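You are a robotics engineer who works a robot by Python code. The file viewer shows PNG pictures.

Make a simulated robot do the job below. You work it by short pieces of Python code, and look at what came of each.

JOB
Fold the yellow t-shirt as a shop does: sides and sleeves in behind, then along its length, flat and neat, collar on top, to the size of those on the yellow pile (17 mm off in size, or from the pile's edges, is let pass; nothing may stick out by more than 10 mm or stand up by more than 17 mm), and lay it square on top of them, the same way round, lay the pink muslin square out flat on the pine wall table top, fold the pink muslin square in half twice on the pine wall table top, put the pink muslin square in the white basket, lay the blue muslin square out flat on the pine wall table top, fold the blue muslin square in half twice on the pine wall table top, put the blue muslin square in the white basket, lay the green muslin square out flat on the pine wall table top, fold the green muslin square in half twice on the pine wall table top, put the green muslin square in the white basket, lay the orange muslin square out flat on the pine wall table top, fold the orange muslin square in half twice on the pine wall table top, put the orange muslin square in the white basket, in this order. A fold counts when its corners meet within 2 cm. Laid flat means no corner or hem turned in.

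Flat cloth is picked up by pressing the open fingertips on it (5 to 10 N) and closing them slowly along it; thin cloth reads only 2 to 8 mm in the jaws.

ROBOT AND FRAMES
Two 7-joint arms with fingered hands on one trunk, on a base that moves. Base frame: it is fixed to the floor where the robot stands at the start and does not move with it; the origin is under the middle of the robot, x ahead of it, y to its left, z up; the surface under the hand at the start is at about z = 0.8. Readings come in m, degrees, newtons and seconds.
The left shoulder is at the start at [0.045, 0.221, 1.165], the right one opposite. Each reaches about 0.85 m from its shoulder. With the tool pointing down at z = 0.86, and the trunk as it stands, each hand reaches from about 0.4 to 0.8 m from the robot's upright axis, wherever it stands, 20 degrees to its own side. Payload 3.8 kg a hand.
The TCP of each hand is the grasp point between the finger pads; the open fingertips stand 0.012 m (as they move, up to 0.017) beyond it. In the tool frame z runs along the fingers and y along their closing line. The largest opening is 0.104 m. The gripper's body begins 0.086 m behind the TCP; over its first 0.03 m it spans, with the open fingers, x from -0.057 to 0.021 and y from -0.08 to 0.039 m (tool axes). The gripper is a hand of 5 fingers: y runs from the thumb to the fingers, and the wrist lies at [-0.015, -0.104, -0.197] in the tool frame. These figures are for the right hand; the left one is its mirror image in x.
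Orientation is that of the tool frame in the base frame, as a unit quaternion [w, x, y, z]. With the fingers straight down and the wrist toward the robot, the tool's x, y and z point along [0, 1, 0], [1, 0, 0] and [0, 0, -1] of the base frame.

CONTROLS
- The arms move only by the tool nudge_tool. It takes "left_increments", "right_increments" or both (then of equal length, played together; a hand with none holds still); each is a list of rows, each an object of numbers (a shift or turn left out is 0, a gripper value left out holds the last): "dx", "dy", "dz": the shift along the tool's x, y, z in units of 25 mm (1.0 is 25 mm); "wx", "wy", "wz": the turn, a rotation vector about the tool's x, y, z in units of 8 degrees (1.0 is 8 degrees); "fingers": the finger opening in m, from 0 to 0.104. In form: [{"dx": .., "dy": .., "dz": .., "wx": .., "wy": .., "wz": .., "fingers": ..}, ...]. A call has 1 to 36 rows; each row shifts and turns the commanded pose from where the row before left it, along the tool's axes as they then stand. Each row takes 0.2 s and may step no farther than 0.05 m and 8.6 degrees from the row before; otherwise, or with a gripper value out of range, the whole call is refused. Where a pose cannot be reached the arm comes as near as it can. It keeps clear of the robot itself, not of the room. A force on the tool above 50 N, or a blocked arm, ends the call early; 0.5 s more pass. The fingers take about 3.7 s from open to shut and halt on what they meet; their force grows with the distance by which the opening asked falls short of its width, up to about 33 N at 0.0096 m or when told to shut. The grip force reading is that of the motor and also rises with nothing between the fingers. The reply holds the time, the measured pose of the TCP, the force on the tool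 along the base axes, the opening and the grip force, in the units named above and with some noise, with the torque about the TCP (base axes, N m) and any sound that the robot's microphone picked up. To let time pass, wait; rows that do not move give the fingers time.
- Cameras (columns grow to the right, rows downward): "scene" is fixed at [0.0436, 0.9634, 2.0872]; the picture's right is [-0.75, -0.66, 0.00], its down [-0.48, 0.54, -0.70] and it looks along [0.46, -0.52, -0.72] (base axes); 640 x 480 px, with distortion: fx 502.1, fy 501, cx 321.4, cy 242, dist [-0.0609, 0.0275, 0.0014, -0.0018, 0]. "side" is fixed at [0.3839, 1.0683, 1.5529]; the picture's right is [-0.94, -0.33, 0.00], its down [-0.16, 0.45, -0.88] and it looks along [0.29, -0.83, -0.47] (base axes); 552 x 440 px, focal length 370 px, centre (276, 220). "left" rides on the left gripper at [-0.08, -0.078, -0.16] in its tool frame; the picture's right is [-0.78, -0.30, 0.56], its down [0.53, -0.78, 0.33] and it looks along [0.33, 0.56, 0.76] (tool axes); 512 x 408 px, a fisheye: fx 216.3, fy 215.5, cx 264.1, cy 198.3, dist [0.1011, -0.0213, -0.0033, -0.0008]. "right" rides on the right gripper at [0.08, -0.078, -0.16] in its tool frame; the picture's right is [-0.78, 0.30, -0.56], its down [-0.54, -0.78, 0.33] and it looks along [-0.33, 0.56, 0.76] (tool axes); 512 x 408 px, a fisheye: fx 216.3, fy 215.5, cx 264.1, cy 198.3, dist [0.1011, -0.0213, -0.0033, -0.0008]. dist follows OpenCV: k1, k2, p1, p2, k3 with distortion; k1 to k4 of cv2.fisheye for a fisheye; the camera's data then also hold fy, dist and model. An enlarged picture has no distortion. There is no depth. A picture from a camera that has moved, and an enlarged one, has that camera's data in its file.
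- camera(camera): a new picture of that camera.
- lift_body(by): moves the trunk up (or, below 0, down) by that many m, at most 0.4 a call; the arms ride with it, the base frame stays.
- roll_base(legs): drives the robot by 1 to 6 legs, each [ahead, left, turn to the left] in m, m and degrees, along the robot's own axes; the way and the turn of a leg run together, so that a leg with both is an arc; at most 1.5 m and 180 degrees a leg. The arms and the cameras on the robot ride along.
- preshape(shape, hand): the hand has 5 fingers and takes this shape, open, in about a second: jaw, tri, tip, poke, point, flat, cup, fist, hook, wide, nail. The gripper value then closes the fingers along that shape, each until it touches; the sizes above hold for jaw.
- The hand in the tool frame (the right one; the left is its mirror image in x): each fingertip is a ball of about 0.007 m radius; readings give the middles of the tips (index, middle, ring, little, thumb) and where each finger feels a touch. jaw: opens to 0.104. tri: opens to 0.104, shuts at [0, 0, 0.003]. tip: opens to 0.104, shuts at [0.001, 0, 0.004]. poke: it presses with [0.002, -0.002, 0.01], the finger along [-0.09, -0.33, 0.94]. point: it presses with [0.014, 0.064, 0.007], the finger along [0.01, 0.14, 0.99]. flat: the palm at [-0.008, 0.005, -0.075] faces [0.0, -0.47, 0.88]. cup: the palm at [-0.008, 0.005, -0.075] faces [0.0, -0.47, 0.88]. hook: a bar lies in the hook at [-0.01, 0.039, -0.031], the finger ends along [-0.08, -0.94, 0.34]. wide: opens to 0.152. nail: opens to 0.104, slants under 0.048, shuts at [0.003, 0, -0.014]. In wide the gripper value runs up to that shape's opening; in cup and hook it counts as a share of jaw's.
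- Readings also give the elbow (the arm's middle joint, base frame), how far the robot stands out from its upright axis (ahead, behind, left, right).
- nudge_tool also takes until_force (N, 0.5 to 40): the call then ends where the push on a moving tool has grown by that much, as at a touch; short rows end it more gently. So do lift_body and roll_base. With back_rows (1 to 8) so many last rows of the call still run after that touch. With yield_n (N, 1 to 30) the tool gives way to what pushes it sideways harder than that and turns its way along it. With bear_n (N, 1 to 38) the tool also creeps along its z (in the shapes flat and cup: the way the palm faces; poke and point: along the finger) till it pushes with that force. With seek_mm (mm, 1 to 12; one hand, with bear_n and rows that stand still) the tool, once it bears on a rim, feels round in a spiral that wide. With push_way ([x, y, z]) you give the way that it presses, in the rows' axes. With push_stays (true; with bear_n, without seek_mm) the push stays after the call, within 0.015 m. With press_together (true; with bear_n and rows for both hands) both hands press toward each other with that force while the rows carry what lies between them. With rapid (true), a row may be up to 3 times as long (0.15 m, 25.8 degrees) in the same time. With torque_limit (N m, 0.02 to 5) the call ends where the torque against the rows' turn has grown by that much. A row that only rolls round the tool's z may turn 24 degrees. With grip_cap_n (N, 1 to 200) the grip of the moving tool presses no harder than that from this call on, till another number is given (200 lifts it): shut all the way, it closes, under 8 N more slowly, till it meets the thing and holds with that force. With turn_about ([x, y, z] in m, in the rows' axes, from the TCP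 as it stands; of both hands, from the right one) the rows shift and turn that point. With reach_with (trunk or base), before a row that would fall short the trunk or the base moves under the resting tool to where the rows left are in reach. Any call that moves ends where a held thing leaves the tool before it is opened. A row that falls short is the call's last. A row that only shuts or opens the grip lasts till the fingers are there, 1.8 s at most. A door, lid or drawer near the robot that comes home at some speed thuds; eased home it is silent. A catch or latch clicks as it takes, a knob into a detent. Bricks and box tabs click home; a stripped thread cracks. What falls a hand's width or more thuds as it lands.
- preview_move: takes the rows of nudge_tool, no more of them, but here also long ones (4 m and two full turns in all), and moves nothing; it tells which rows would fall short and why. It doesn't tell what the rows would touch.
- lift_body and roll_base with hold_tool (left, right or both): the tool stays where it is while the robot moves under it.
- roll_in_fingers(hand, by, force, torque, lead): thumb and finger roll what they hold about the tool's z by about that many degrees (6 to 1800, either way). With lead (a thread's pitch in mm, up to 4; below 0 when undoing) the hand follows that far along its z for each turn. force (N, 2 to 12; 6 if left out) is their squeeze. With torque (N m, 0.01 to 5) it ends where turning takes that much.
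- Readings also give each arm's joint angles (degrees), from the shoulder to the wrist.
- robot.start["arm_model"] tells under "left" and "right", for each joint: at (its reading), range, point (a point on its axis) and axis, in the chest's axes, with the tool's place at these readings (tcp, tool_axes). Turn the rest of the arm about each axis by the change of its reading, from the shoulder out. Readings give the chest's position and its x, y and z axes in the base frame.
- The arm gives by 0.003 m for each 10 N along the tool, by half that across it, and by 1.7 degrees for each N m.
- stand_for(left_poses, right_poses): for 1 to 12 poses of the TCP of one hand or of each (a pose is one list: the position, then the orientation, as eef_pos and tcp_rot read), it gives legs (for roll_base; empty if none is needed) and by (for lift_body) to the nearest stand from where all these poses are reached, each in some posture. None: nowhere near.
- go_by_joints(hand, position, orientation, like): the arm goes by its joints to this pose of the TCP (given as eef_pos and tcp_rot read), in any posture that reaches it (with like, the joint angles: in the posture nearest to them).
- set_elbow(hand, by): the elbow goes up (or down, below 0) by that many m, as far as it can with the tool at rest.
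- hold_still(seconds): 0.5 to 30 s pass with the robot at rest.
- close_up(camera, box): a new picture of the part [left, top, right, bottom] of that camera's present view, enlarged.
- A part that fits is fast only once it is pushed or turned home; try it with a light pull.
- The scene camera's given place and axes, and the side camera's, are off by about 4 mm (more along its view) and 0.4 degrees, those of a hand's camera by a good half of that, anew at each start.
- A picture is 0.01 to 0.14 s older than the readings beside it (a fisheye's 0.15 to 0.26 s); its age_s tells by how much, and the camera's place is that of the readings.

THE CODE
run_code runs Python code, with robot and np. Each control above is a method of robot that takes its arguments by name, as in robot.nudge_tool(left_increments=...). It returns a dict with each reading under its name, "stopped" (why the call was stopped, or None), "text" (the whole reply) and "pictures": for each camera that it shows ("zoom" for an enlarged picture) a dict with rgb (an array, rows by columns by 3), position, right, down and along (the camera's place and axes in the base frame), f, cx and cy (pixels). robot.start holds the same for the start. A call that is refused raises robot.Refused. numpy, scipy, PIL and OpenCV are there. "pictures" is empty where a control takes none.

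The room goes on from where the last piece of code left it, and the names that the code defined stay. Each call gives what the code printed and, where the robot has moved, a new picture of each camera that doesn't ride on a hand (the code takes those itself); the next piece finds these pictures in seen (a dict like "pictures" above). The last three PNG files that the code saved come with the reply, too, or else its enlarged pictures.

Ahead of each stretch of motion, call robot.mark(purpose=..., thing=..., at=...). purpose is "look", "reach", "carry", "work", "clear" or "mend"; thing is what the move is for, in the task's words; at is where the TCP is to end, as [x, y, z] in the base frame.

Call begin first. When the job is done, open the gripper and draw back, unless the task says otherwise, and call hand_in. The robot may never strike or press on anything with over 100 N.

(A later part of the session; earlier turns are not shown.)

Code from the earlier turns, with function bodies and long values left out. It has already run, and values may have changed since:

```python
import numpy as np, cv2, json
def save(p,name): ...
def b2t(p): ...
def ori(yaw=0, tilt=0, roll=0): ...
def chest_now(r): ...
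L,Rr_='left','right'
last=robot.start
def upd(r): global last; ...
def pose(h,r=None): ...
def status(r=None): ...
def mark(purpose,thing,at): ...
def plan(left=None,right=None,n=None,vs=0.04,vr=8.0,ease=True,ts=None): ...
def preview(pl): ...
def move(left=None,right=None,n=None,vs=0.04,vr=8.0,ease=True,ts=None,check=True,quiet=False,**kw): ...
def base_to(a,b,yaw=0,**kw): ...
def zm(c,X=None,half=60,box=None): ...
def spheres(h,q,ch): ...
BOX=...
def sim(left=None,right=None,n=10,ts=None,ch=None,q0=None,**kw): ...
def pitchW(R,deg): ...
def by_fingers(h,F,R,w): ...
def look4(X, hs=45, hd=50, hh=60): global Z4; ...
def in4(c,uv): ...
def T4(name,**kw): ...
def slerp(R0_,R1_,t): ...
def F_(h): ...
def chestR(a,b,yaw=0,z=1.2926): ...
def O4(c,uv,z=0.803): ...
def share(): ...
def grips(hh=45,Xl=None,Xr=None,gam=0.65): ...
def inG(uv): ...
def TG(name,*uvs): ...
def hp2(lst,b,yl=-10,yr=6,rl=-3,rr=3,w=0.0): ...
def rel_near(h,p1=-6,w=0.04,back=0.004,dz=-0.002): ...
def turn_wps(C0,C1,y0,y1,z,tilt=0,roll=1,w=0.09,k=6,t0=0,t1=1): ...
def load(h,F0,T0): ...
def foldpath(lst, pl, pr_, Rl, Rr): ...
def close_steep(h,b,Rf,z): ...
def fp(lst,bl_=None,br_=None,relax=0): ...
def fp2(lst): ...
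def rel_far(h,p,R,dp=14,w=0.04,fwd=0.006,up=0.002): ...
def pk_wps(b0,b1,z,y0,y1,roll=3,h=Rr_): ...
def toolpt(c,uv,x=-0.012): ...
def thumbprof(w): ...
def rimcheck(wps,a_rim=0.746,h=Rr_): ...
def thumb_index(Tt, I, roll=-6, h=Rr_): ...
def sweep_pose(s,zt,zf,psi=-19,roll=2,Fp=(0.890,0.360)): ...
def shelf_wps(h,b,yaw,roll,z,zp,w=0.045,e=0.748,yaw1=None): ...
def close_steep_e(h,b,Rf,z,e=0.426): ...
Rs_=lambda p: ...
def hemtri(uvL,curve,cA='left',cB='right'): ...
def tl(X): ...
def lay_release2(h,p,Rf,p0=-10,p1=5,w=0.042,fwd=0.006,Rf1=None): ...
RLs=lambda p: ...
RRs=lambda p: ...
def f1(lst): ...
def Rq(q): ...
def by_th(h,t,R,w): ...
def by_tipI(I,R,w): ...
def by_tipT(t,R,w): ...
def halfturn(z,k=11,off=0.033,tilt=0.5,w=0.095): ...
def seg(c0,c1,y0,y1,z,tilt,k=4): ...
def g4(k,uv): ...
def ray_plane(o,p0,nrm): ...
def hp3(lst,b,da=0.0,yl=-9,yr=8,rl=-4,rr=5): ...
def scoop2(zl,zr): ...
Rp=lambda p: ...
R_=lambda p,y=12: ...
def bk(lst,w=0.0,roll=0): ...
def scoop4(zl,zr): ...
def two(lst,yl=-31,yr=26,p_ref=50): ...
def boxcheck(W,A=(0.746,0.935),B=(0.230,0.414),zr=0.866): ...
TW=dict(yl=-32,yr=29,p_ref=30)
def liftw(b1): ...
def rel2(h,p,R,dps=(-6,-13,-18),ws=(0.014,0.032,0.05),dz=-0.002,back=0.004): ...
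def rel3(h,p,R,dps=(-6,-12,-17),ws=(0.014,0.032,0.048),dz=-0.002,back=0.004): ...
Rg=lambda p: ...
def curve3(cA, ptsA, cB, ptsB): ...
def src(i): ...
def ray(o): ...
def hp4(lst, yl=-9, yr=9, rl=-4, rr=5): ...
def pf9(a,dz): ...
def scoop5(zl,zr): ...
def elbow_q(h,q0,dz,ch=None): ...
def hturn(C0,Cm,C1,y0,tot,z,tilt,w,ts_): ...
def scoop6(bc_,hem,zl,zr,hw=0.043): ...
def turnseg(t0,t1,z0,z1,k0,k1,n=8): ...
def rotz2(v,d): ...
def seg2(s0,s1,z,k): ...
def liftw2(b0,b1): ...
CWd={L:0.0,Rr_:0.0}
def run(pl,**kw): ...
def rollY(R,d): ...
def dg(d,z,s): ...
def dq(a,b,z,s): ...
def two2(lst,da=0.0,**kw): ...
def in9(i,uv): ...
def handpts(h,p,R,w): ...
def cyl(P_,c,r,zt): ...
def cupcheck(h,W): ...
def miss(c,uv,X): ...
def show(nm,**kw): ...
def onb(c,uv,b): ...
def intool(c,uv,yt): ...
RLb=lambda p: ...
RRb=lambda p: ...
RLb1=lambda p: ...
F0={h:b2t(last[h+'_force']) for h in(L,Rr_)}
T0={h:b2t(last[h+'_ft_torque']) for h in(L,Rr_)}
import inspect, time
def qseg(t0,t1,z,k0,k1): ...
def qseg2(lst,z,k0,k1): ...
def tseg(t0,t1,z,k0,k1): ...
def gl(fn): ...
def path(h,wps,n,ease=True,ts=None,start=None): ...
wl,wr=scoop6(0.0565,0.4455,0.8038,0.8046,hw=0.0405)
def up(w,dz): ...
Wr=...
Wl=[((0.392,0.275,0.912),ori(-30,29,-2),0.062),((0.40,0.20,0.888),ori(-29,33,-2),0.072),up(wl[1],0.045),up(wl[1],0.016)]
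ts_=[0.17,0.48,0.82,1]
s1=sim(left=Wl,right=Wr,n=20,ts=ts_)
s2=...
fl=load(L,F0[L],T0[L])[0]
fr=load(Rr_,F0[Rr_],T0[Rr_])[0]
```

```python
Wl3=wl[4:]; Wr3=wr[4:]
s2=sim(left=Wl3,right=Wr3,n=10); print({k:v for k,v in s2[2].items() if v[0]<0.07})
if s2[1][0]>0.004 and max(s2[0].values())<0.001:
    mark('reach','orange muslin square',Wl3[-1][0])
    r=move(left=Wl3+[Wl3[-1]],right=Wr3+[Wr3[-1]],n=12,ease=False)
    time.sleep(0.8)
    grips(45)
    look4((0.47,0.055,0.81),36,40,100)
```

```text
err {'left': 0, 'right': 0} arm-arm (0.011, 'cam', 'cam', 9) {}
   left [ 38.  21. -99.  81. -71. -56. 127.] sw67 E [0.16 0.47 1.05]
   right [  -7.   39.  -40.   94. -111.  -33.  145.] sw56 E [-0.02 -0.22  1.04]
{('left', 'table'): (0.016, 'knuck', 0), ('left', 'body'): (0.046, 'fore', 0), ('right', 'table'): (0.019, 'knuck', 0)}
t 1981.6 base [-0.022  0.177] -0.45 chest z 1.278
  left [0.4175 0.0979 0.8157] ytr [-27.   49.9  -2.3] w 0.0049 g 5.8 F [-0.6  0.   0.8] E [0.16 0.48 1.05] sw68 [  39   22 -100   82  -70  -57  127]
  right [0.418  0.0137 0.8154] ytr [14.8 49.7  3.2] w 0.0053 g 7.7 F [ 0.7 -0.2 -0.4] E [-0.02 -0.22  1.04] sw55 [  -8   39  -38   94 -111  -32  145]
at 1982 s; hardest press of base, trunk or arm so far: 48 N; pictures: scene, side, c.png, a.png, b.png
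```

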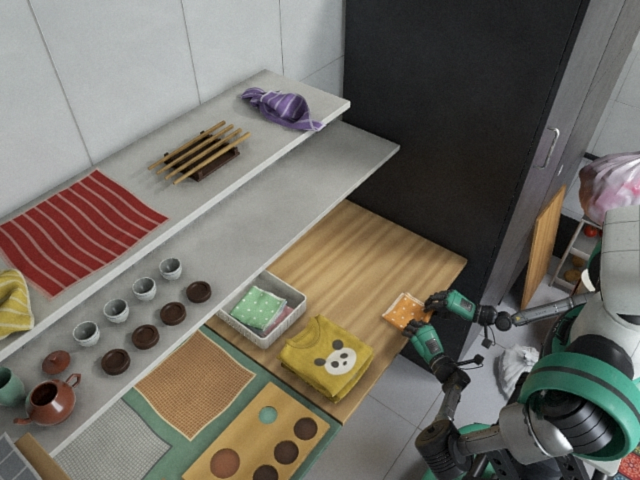

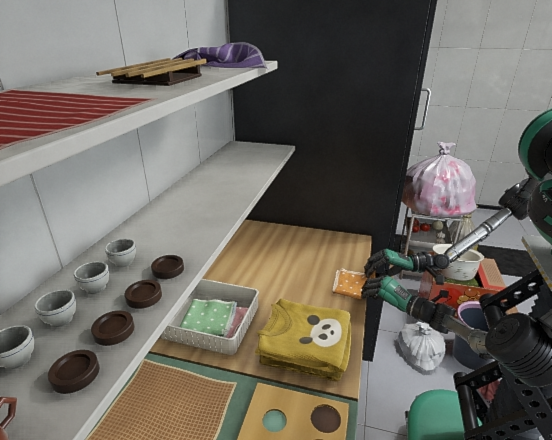

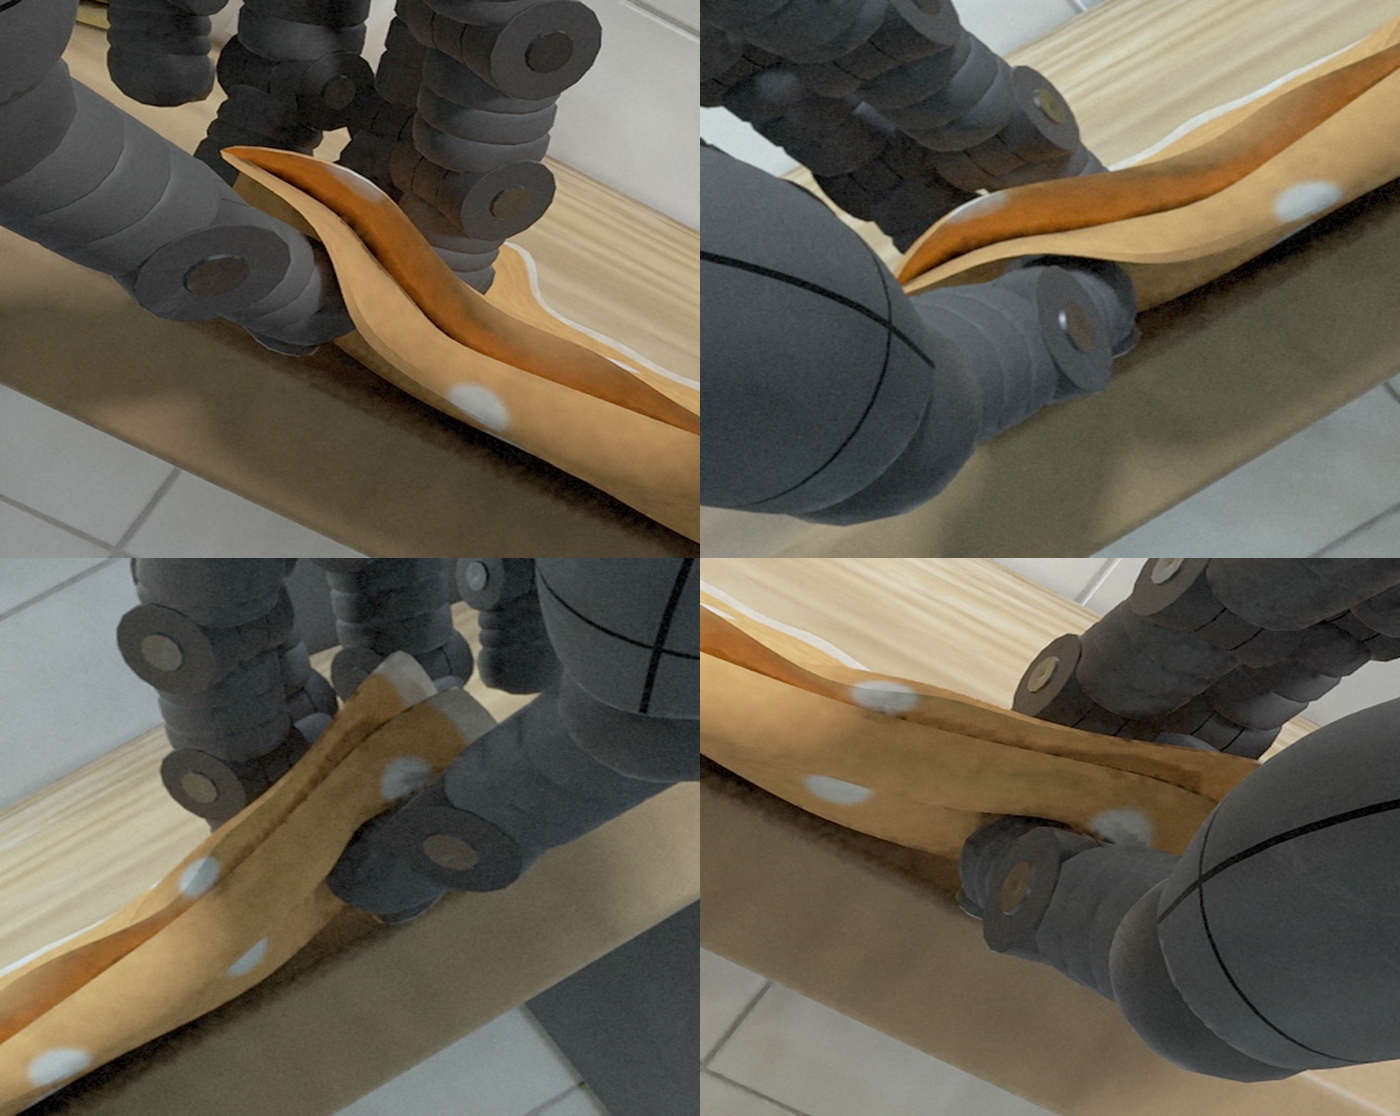

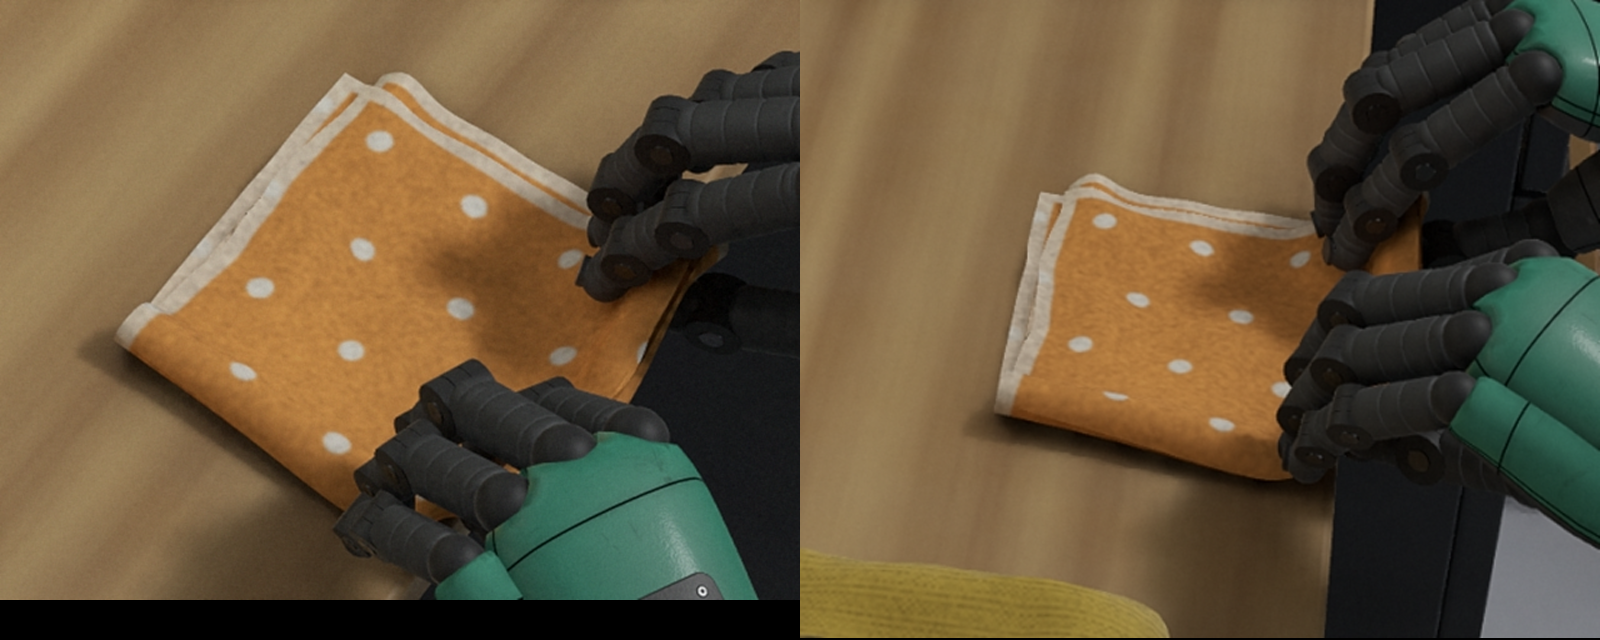

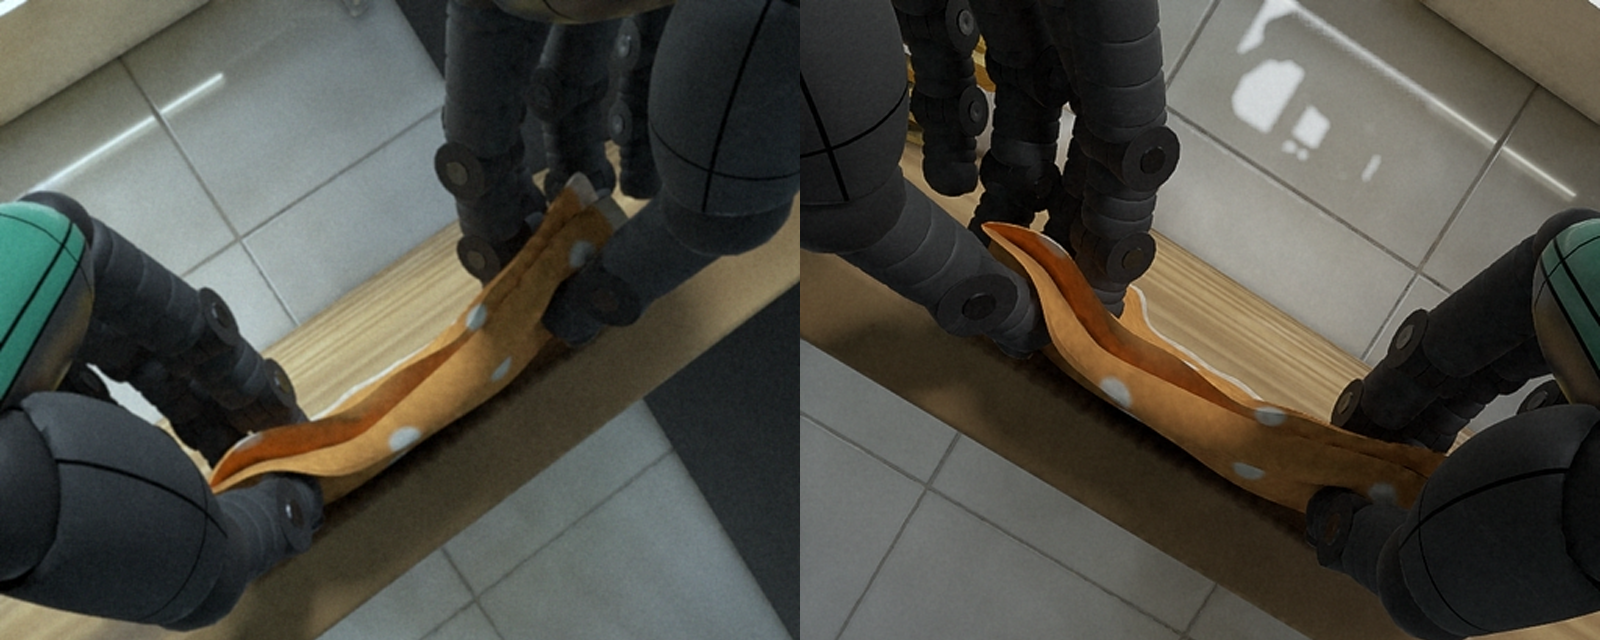

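```python
def liftw3(b0,b1):
    Wlift=two([(0.423,b0,0.85,44,0.086),(0.435,(b0+b1)/2,0.92,34,0.084),(0.45,b1,1.0,30,0.083)],**TW)
    for h,R_s in ((L,RLs(50)),(Rr_,RRs(50))):
        p,R,w=Wlift[h][0]; Wlift[h][0]=(p,slerp(pitchW(R_s,-6),R,0.3),w)
    return Wlift
Wf=liftw3(0.057,0.10); print(CWd)
pl=plan(**Wf,n=16); print(max(x['fingers'] for v in pl.values() for x in v))
s1=sim(**Wf,n=16); print({k:v for k,v in s1[2].items() if v[0]<0.06})
if s1[1][0]>0.006 and max(s1[0].values())<0.001:
    mark('carry','orange muslin square',(0.45,0.10,1.0))
    r=move(**Wf,n=17)
    time.sleep(1.0)
    look4((0.47,0.10,0.94),48,52,110)
```

```text
{'left': 0.0, 'right': 0.0}
0.0
err {'left': 0, 'right': 0.0002} arm-arm (0.017, 'cam', 'cam', 0) {}
   left [ 68.  42. -95. 119.  -3. -47.  83.] sw82 E [0.22 0.57 1.18]
   right [ 40.  67. -64. 126.   6. -29.  66.] sw81 E [ 0.09 -0.31  1.18]
{('left', 'table'): (0.054, 'knuck', 0), ('right', 'table'): (0.054, 'knuck', 0)}
t 1985.5 base [-0.022  0.177] -0.45 chest z 1.278
  left [0.448  0.1384 0.9986] ytr [-32.2  30.   -1.7] w 0.0024 g 6.2 F [-0.1  0.4  0.9] E [0.22 0.57 1.18] sw82 [ 68  42 -94 119  -2 -47  82]
  right [0.4509 0.0592 1.0004] ytr [28.7 29.8  2.7] w 0.0018 g 13.8 F [ 0.8 -0.2 -0.5] E [ 0.09 -0.31  1.17] sw80 [ 38  66 -63 126   7 -30  64]
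at 1986 s; hardest press of base, trunk or arm so far: 48 N; pictures: scene, side, a.png, b.png
```

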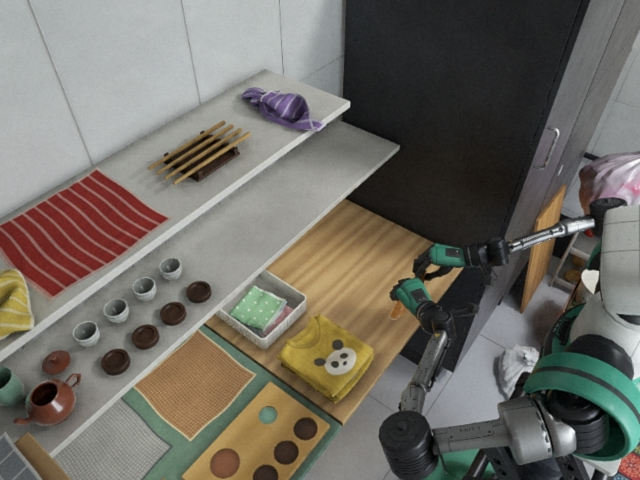

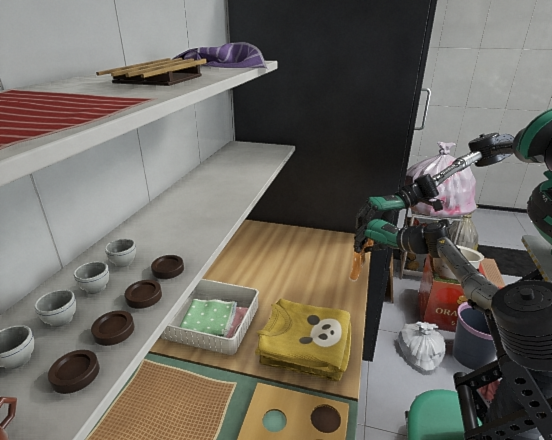

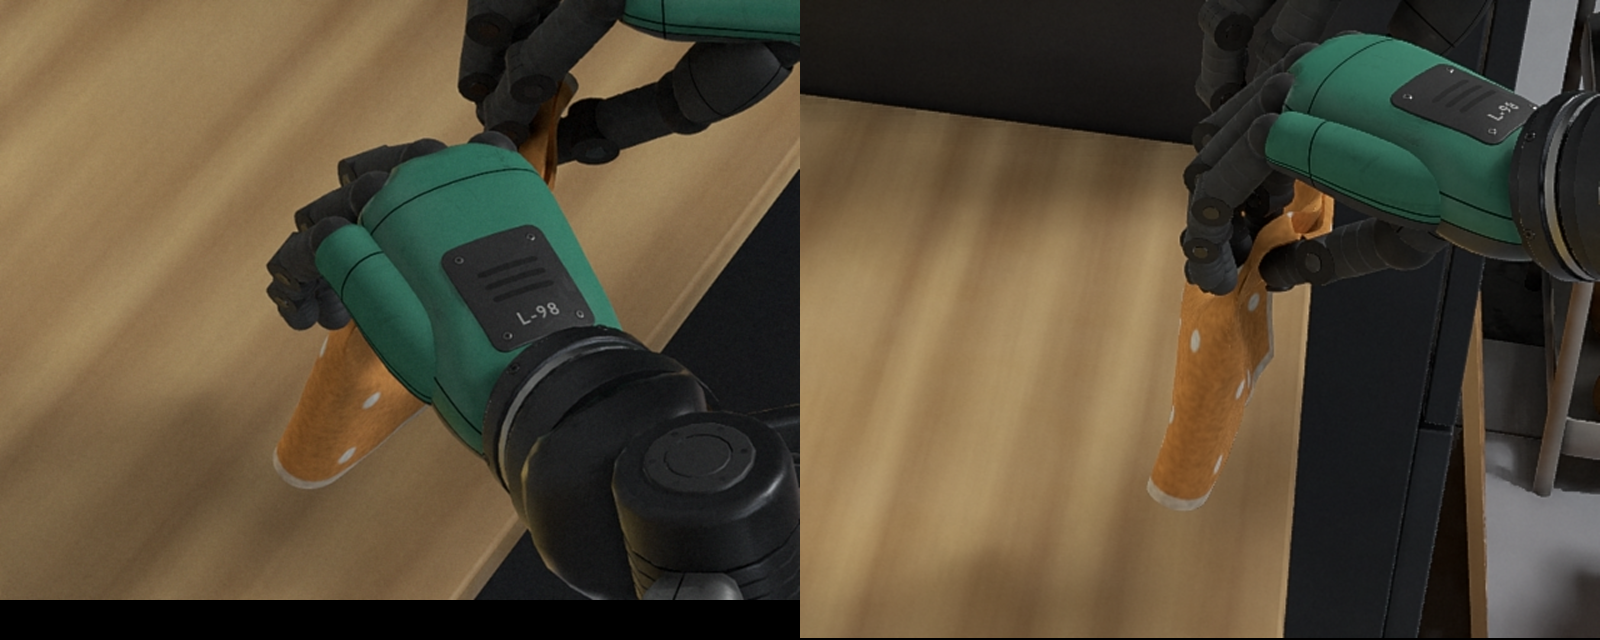

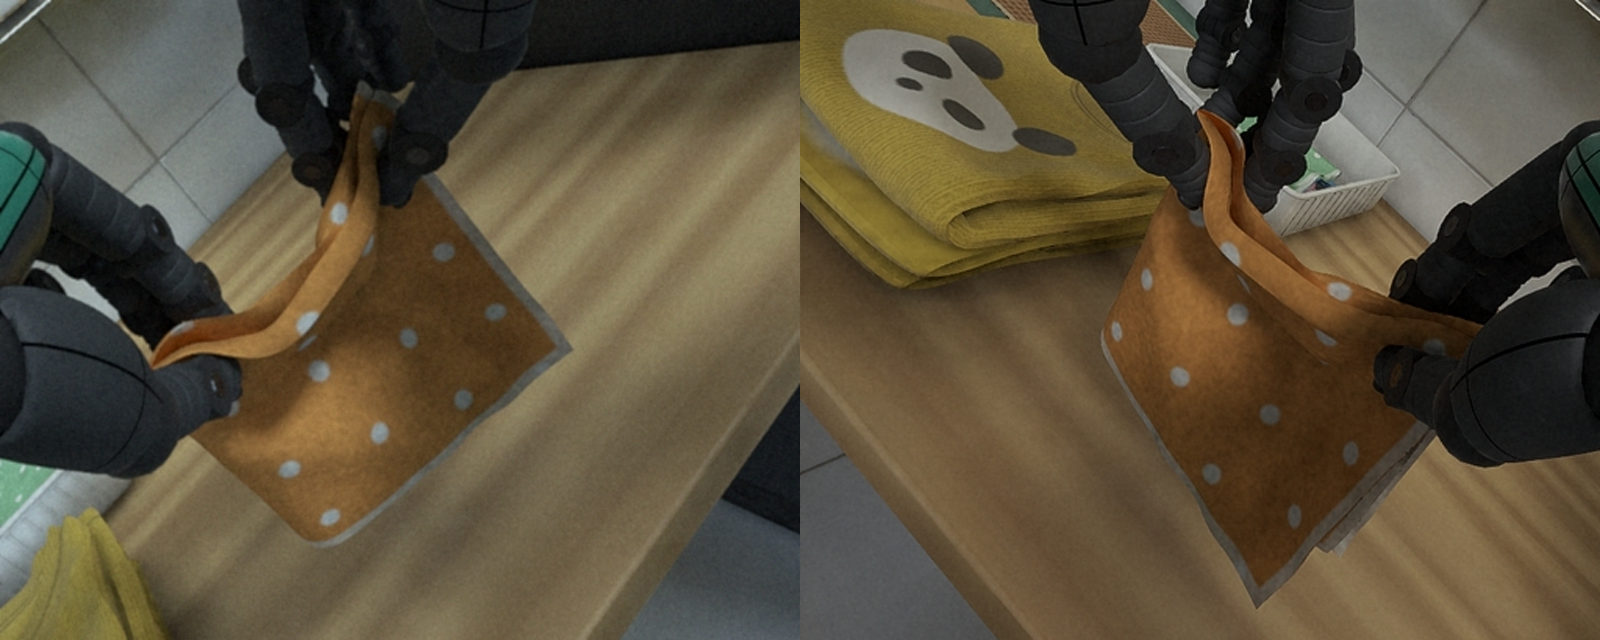

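```python
pc=(pose(L)[0]+pose(Rr_)[0])/2
XL=T4('foldL',scene=(297,487),side=(1176,511),left=(317,547),right=(1102,343)); XR=T4('FB',left=(572,350),right=(1257,607),side=(1274,355))
print((XL-pc).round(3),(XR-pc).round(3))
z1=zm('right',XR+[0.008,0,0.015],28); z2=zm('side',XR+[0.008,0,0.015],20)
save(np.hstack([(255*(cv2.resize(x['rgb'],(800,640),interpolation=cv2.INTER_CUBIC)/255.)**0.65).astype(np.uint8) for x in (z1,z2)]),'c.png')
ch=chestR(0.196,0.37,0,1.278)
lstI=[(0.74,0.316,0.99,33,0.083),(0.80,0.313,0.972,35,0.081),(0.86,0.312,0.955,36,0.080),(0.898,0.313,0.94,37,0.079),(0.905,0.314,0.922,38,0.079),(0.892,0.315,0.908,37,0.079),(0.866,0.318,0.896,35,0.079),(0.848,0.32,0.881,33,0.079),(0.835,0.321,0.869,31,0.079),(0.825,0.322,0.860,29,0.079)]
W=two2(lstI,0.0,**TW)
s2=sim(**W,n=30,ch=ch,q0={h:np.array(last[h+'_joint angles']) for h in (L,Rr_)}); print({k:v for k,v in s2[2].items() if v[0]<0.05})
```

```text
foldL [0.47   0.1576 0.8905] [array([3. , 4.9]), array([4.4, 5.5]), array([ 0.5, -0.7]), array([ 9.1, -3.5])]
FB [0.4407 0.0359 0.8863] [array([-2.9, -0.6]), array([2.8, 0.7]), array([3. , 2.9])]
[ 0.021  0.059 -0.109] [-0.009 -0.063 -0.113]
err {'left': 0.0002, 'right': 0.0002} arm-arm (0.047, 'cam', 'cam', 29) {('left', 'shelf'): (0.011, 'palm', 7), ('left', 'basket'): (0.026, 'knuck', 29), ('right', 'shelf'): (0.009, 'palm', 7), ('right', 'basket'): (0.029, 'knuck', 29)}
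   left [ 56.  22. -85.  64. -15. -11.  86.] sw78 E [0.45 0.67 1.11]
   right [ 47.  33. -70.  70.  12.  -8.  51.] sw72 E [0.41 0.01 1.1 ]
{('left', 'shelf'): (0.011, 'palm', 7), ('left', 'basket'): (0.026, 'knuck', 29), ('left', 'pile'): (0.037, 'flange', 29), ('right', 'shelf'): (0.009, 'palm', 7), ('right', 'basket'): (0.029, 'knuck', 29)}
at 1986 s; hardest press of base, trunk or arm so far: 48 N; pictures: c.png
```

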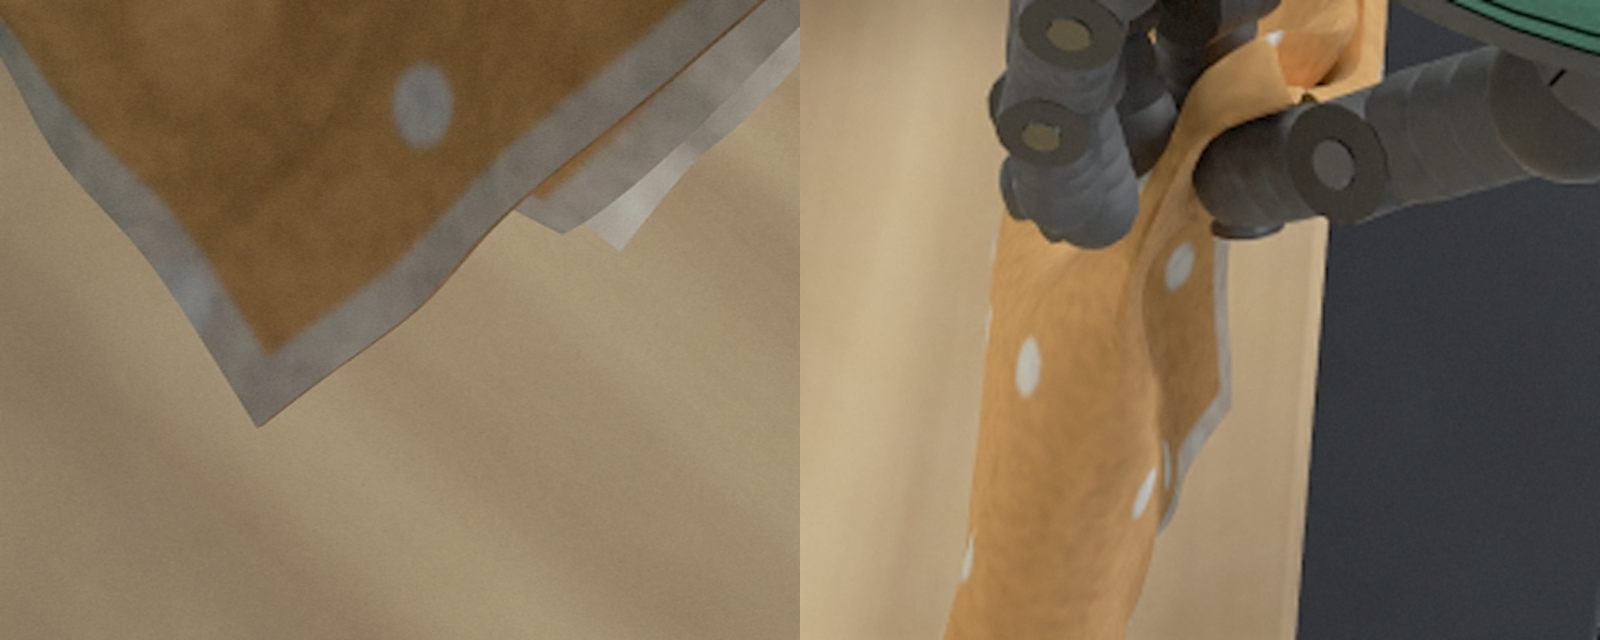

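```python
for nm,uv,z in (('FT',(1317,547),0.900),('NT',(1340,555),0.895)): O4('right',uv,z)
mark('carry','orange muslin square',(0.825,0.322,0.86))
r=base_to(0.198,0.372,0)
time.sleep(0.8)
look4((0.78,0.32,0.88),58,62,120)
```

```text
right (1317, 547) [0.4653 0.0355 0.9   ]
right (1340, 555) [0.4756 0.0259 0.895 ]
t 1988.7 base [0.193 0.374] 0.05 chest z 1.278
  left [0.6609 0.3419 0.9988] ytr [-31.9  30.   -1.8] w 0.0024 g 6.6 F [-0.4  0.1  1.1] E [0.43 0.77 1.18] sw82 [ 68  42 -94 119  -2 -47  82]
  right [0.663  0.2626 1.0009] ytr [29.1 29.9  2.7] w 0.0018 g 14.0 F [ 0.4 -0.2 -0.3] E [ 0.31 -0.1   1.17] sw79 [ 38  66 -63 126   6 -30  64]
at 1990 s; hardest press of base, trunk or arm so far: 48 N; pictures: scene, side, a.png, b.png
```

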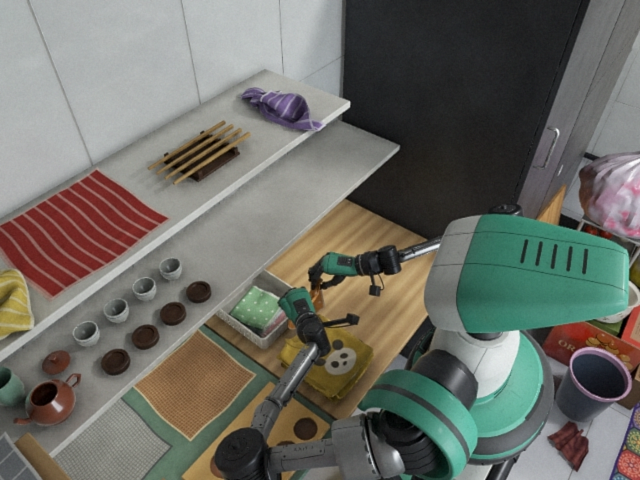

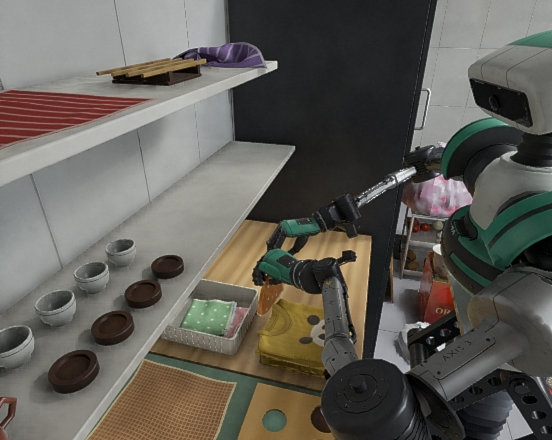

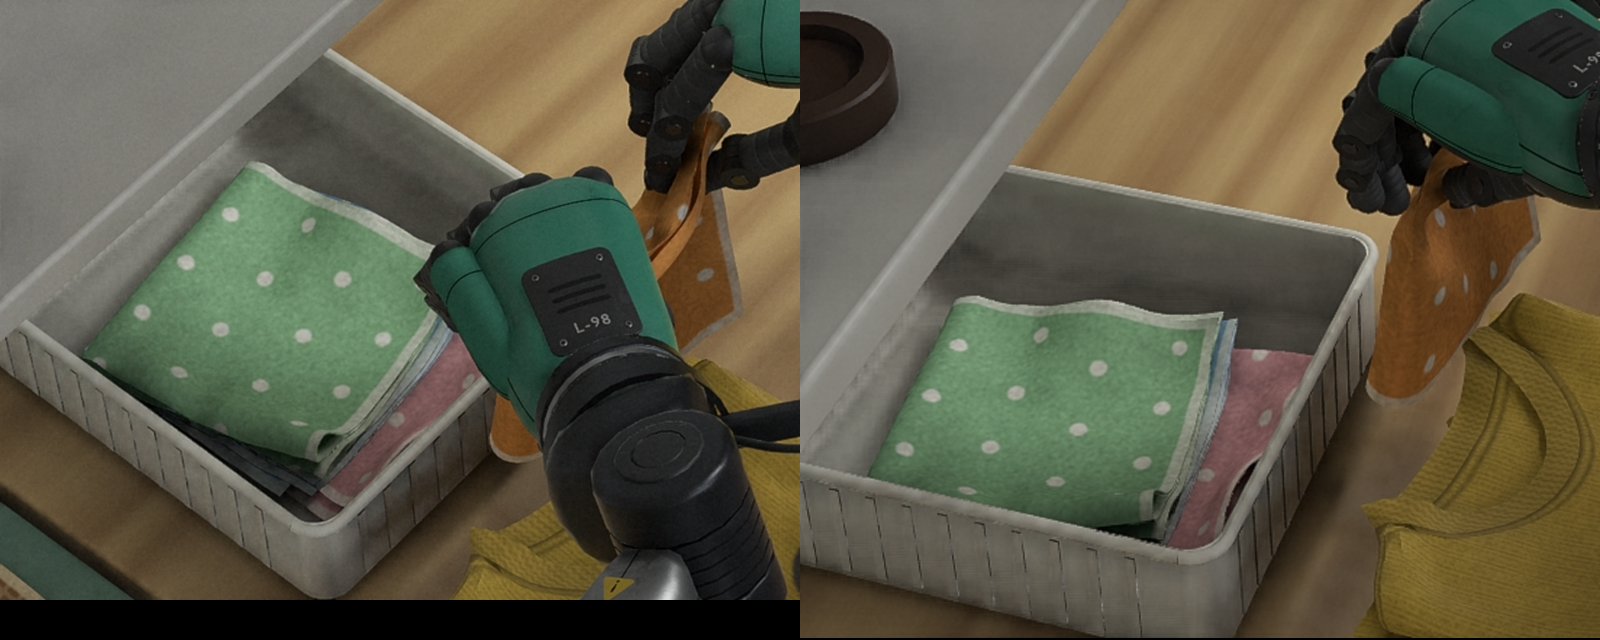

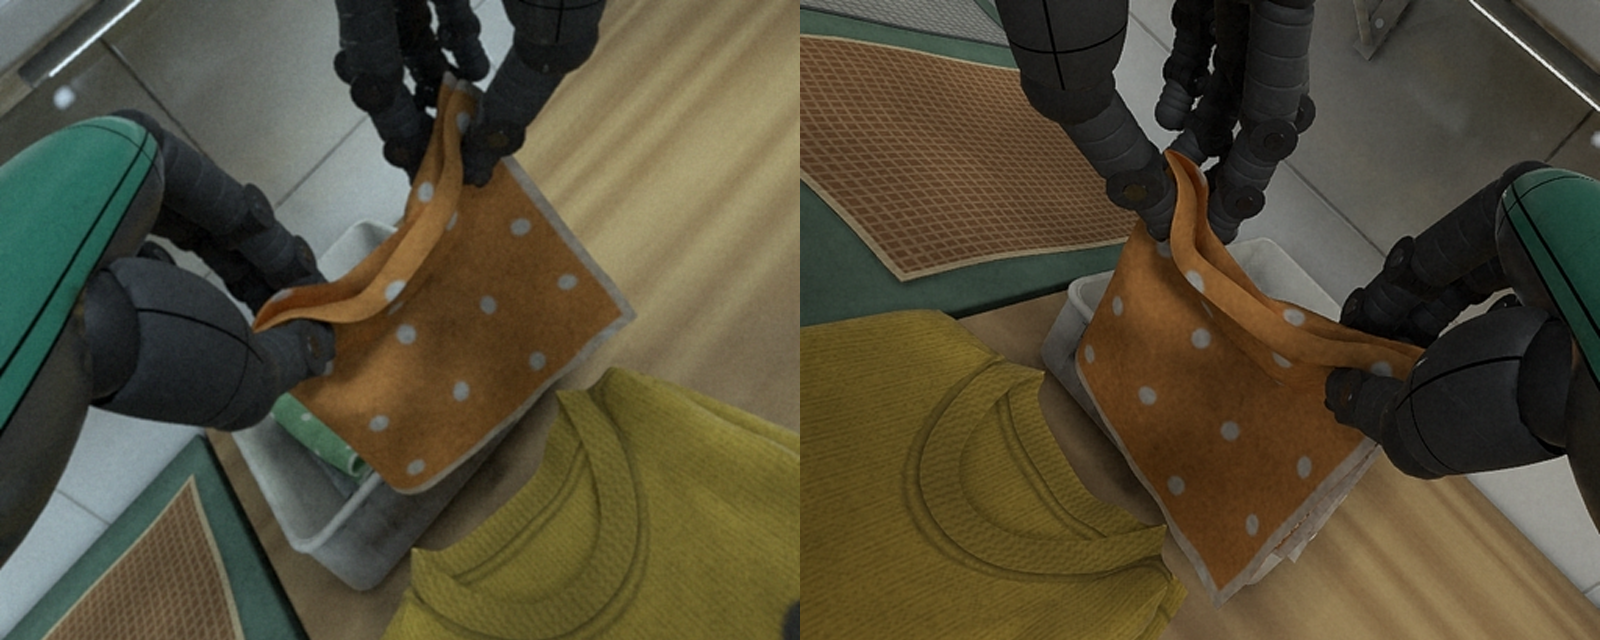

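```python
for nm,s_,d_ in (('fr',(230,214),(958,345)),('fm',(186,263),(930,395)),('fl',(142,313),(904,449)),('m1',(265,279),(1015,393)),('m2',(220,329),(990,447)),('r2',(308,225),(1041,335)),('m3',(342,279),(1098,369)),('m4',(304,336),(1078,429)),('n1',(383,339),(1162,408)),('cornerFR',(249,163),(958,298)),('loop',(318,432),(1160,492))): T4(nm,scene=s_,side=d_)
O4('scene',(326,52),0.864); O4('scene',(22,325),0.864); O4('side',(1365,237),0.864); O4('side',(1215,558),0.864)
def two3(lst):
    out=dict(left=[],right=[])
    for a,b,z,p,s,da in lst:
        W_=two2([(a,b,z,p,s)],da,**TW)
        for h in out: out[h]+=W_[h]
    return out
for P in (36,42,48):
    lstI=[(0.735,0.312,0.99,P-4,0.083,0),(0.79,0.313,0.972,P,0.081,0.002),(0.86,0.314,0.962,P,0.08,0.006),(0.915,0.316,0.958,P,0.078,0.01),(0.915,0.316,0.94,P,0.078,0.01)]
    s2=sim(**two3(lstI),n=20); print(P,{k:v for k,v in s2[2].items() if v[0]<0.05})
print(BOX)
```

```text
fr [0.9099 0.3004 0.822 ] [array([0.3, 0.3]), array([ 0.1, -0.1])]
fm [0.9062 0.3341 0.8228] [array([-0.2, -0.3]), array([0.6, 0.3])]
fl [0.9017 0.3674 0.8235] [array([-0.,  0.]), array([0.4, 0.1])]
m1 [0.8764 0.314  0.8135] [array([0., 0.]), array([0.3, 0.1])]
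m2 [0.8724 0.348  0.8143] [array([0.4, 0.5]), array([-0.1, -0.2])]
r2 [0.8784 0.2814 0.819 ] [array([0.3, 0.3]), array([ 0. , -0.1])]
m3 [0.8447 0.2952 0.8188] [array([0.4, 0.6]), array([-0.2, -0.3])]
m4 [0.8408 0.3266 0.8126] [array([0., 0.]), array([0.3, 0.1])]
n1 [0.8094 0.3074 0.8151] [array([0.3, 0.4]), array([ 0. , -0.1])]
cornerFR [0.9227 0.2735 0.8241] [array([0. , 0.1]), array([0.3, 0.1])]
loop [0.7829 0.3757 0.8397] [array([2.7, 4. ]), array([-3. , -2.8])]
scene (326, 52) [0.9145 0.2236 0.864 ]
scene (22, 325) [0.9137 0.4232 0.864 ]
side (1365, 237) [0.7394 0.2298 0.864 ]
side (1215, 558) [0.7365 0.4262 0.864 ]
err {'left': 0, 'right': 0.0001} arm-arm (0.048, 'cam', 'cam', 16) {('left', 'shelf'): (0.006, 'wrist', 17), ('right', 'shelf'): (0.002, 'wrist', 16)}
   left [ 65.  12. -83.  46. -14.  -4.  84.] sw78 E [0.47 0.63 1.15]
   right [ 68.  23. -88.  46.  22.   5.  55.] sw88 E [0.47 0.07 1.16]
36 {('left', 'shelf'): (0.006, 'wrist', 17), ('right', 'shelf'): (0.002, 'wrist', 16), ('right', 'wall'): (0.043, 'knuck', 18)}
err {'left': 0.0001, 'right': 0} arm-arm (0.048, 'cam', 'cam', 16) {('left', 'shelf'): (0.022, 'palm', 7), ('right', 'shelf'): (0.019, 'palm', 6)}
   left [ 55.  10. -65.  46. -46.  -2.  95.] sw59 E [0.45 0.62 1.11]
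   right [ 57.  21. -66.  46.  -5.   7.  60.] sw67 E [0.45 0.07 1.12]
42 {('left', 'shelf'): (0.022, 'palm', 7), ('right', 'shelf'): (0.019, 'palm', 6), ('right', 'wall'): (0.049, 'knuck', 18)}
err {'left': 0.0001, 'right': 0} arm-arm (0.048, 'cam', 'cam', 16) {('left', 'shelf'): (0.031, 'palm', 7), ('right', 'shelf'): (0.027, 'palm', 7)}
   left [ 57.  11. -73.  46. -99. -10. 151.] sw66 E [0.45 0.62 1.12]
   right [ 47.  16. -44.  46. -29.  12.  62.] sw46 E [0.43 0.09 1.09]
48 {('left', 'shelf'): (0.031, 'palm', 7), ('right', 'shelf'): (0.027, 'palm', 7)}
{'fridge': ([0.339, -1.0, 0], [1.0, -0.295, 1.7]), 'shelf': ([0.745, -0.28, 1.112], [1.01, 1.5, 1.141]), 'shelf2': ([0.715, 0.05, 1.435], [1.01, 1.5, 1.465]), 'table': ([0.426, -0.28, 0.76], [1.01, 1.5, 0.8]), 'basket': ([0.733, 0.218, 0.8], [0.945, 0.424, 0.861]), 'pile': ([0.457, 0.253, 0.8], [0.695, 0.44, 0.875]), 'wall': ([1.003, -1, 0], [1.2, 2, 3])}
at 1990 s; hardest press of base, trunk or arm so far: 48 N; pictures: none, as the robot has not moved
```

```python
p_,px_=in4('right',(1368,58)); X=ray_plane((p_,px_),np.array([1.0,0,0]),np.array([1.,0,0])); print('bracket foot',X.round(3))
lstI=[(0.735,0.311,0.991,35,0.083,0),(0.79,0.313,0.970,39,0.081,0.002),(0.86,0.315,0.956,40,0.08,0.006),(0.908,0.317,0.952,40,0.078,0.011)]
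W=two3(lstI)
s2=sim(**W,n=22); print({k:v for k,v in s2[2].items() if v[0]<0.05})
print(preview(plan(**W,n=20))[:300])
```

```text
bracket foot [1.    0.466 1.034]
err {'left': 0.0002, 'right': 0.0002} arm-arm (0.049, 'cam', 'cam', 21) {('left', 'shelf'): (0.018, 'palm', 8), ('right', 'shelf'): (0.015, 'palm', 7)}
   left [ 62.  15. -79.  53. -29.  -7.  93.] sw74 E [0.46 0.64 1.14]
   right [ 61.  25. -74.  52.   4.   3.  60.] sw75 E [0.45 0.05 1.14]
{('left', 'shelf'): (0.018, 'palm', 8), ('right', 'shelf'): (0.015, 'palm', 7)}
every row is in reach
at 1990 s; hardest press of base, trunk or arm so far: 48 N; pictures: scene, side
```

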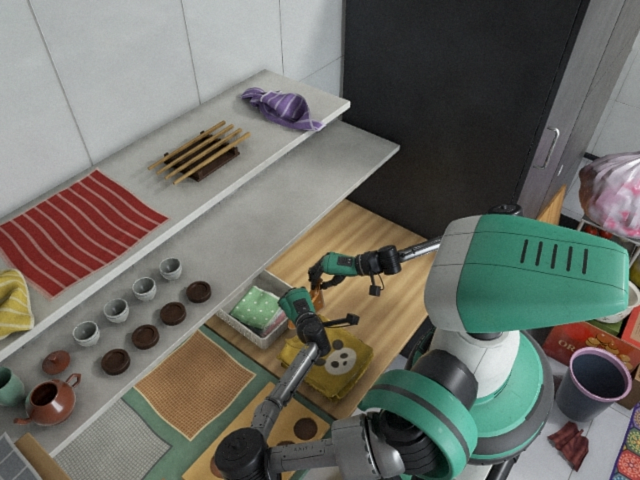

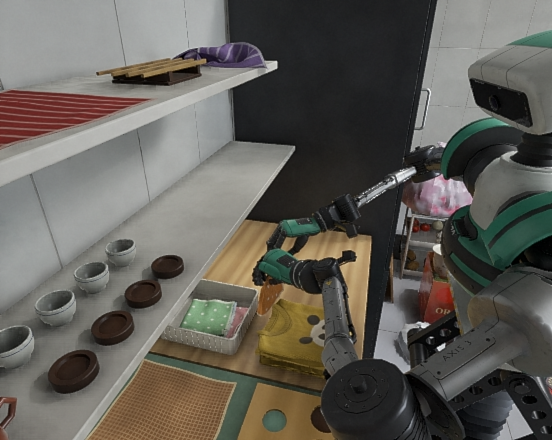

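```python
Sp=spheres(L,s2[3][L],chest_now(last))
G=np.array([(a_,0.457,z_) for a_ in np.linspace(0.80,1.0,21) for z_ in np.linspace(1.03,1.11,9) if z_>=1.03+(1.0-a_)*0.4-0.005])
db_=min((np.linalg.norm(G-np.array(s[1]),axis=1).min()-s[2],s[0]) for s in Sp); print(db_)
if db_[0]>0.008:
    r=move(**W,n=22,ts=[0.27,0.5,0.76,1])
    time.sleep(0.8)
    look4((0.90,0.32,0.86),45,50,100)
```

```text
(np.float64(0.04115150712019811), 'palm')
t 1995.2 base [0.193 0.374] 0.05 chest z 1.278
  left [0.896  0.3553 0.9489] ytr [-31.6  38.4   3.1] w 0.0024 g 6.4 F [-0.4 -0.1  1.2] E [0.46 0.65 1.14] sw73 [ 62  15 -79  54 -27  -8  90]
  right [0.9202 0.2787 0.952 ] ytr [28.9 38.5 -1.7] w 0.0018 g 13.4 F [ 0.5 -0.2 -0.5] E [0.45 0.05 1.14] sw75 [ 61  26 -74  53   8   2  57]
at 1996 s; hardest press of base, trunk or arm so far: 48 N; pictures: scene, side, a.png, b.png
```

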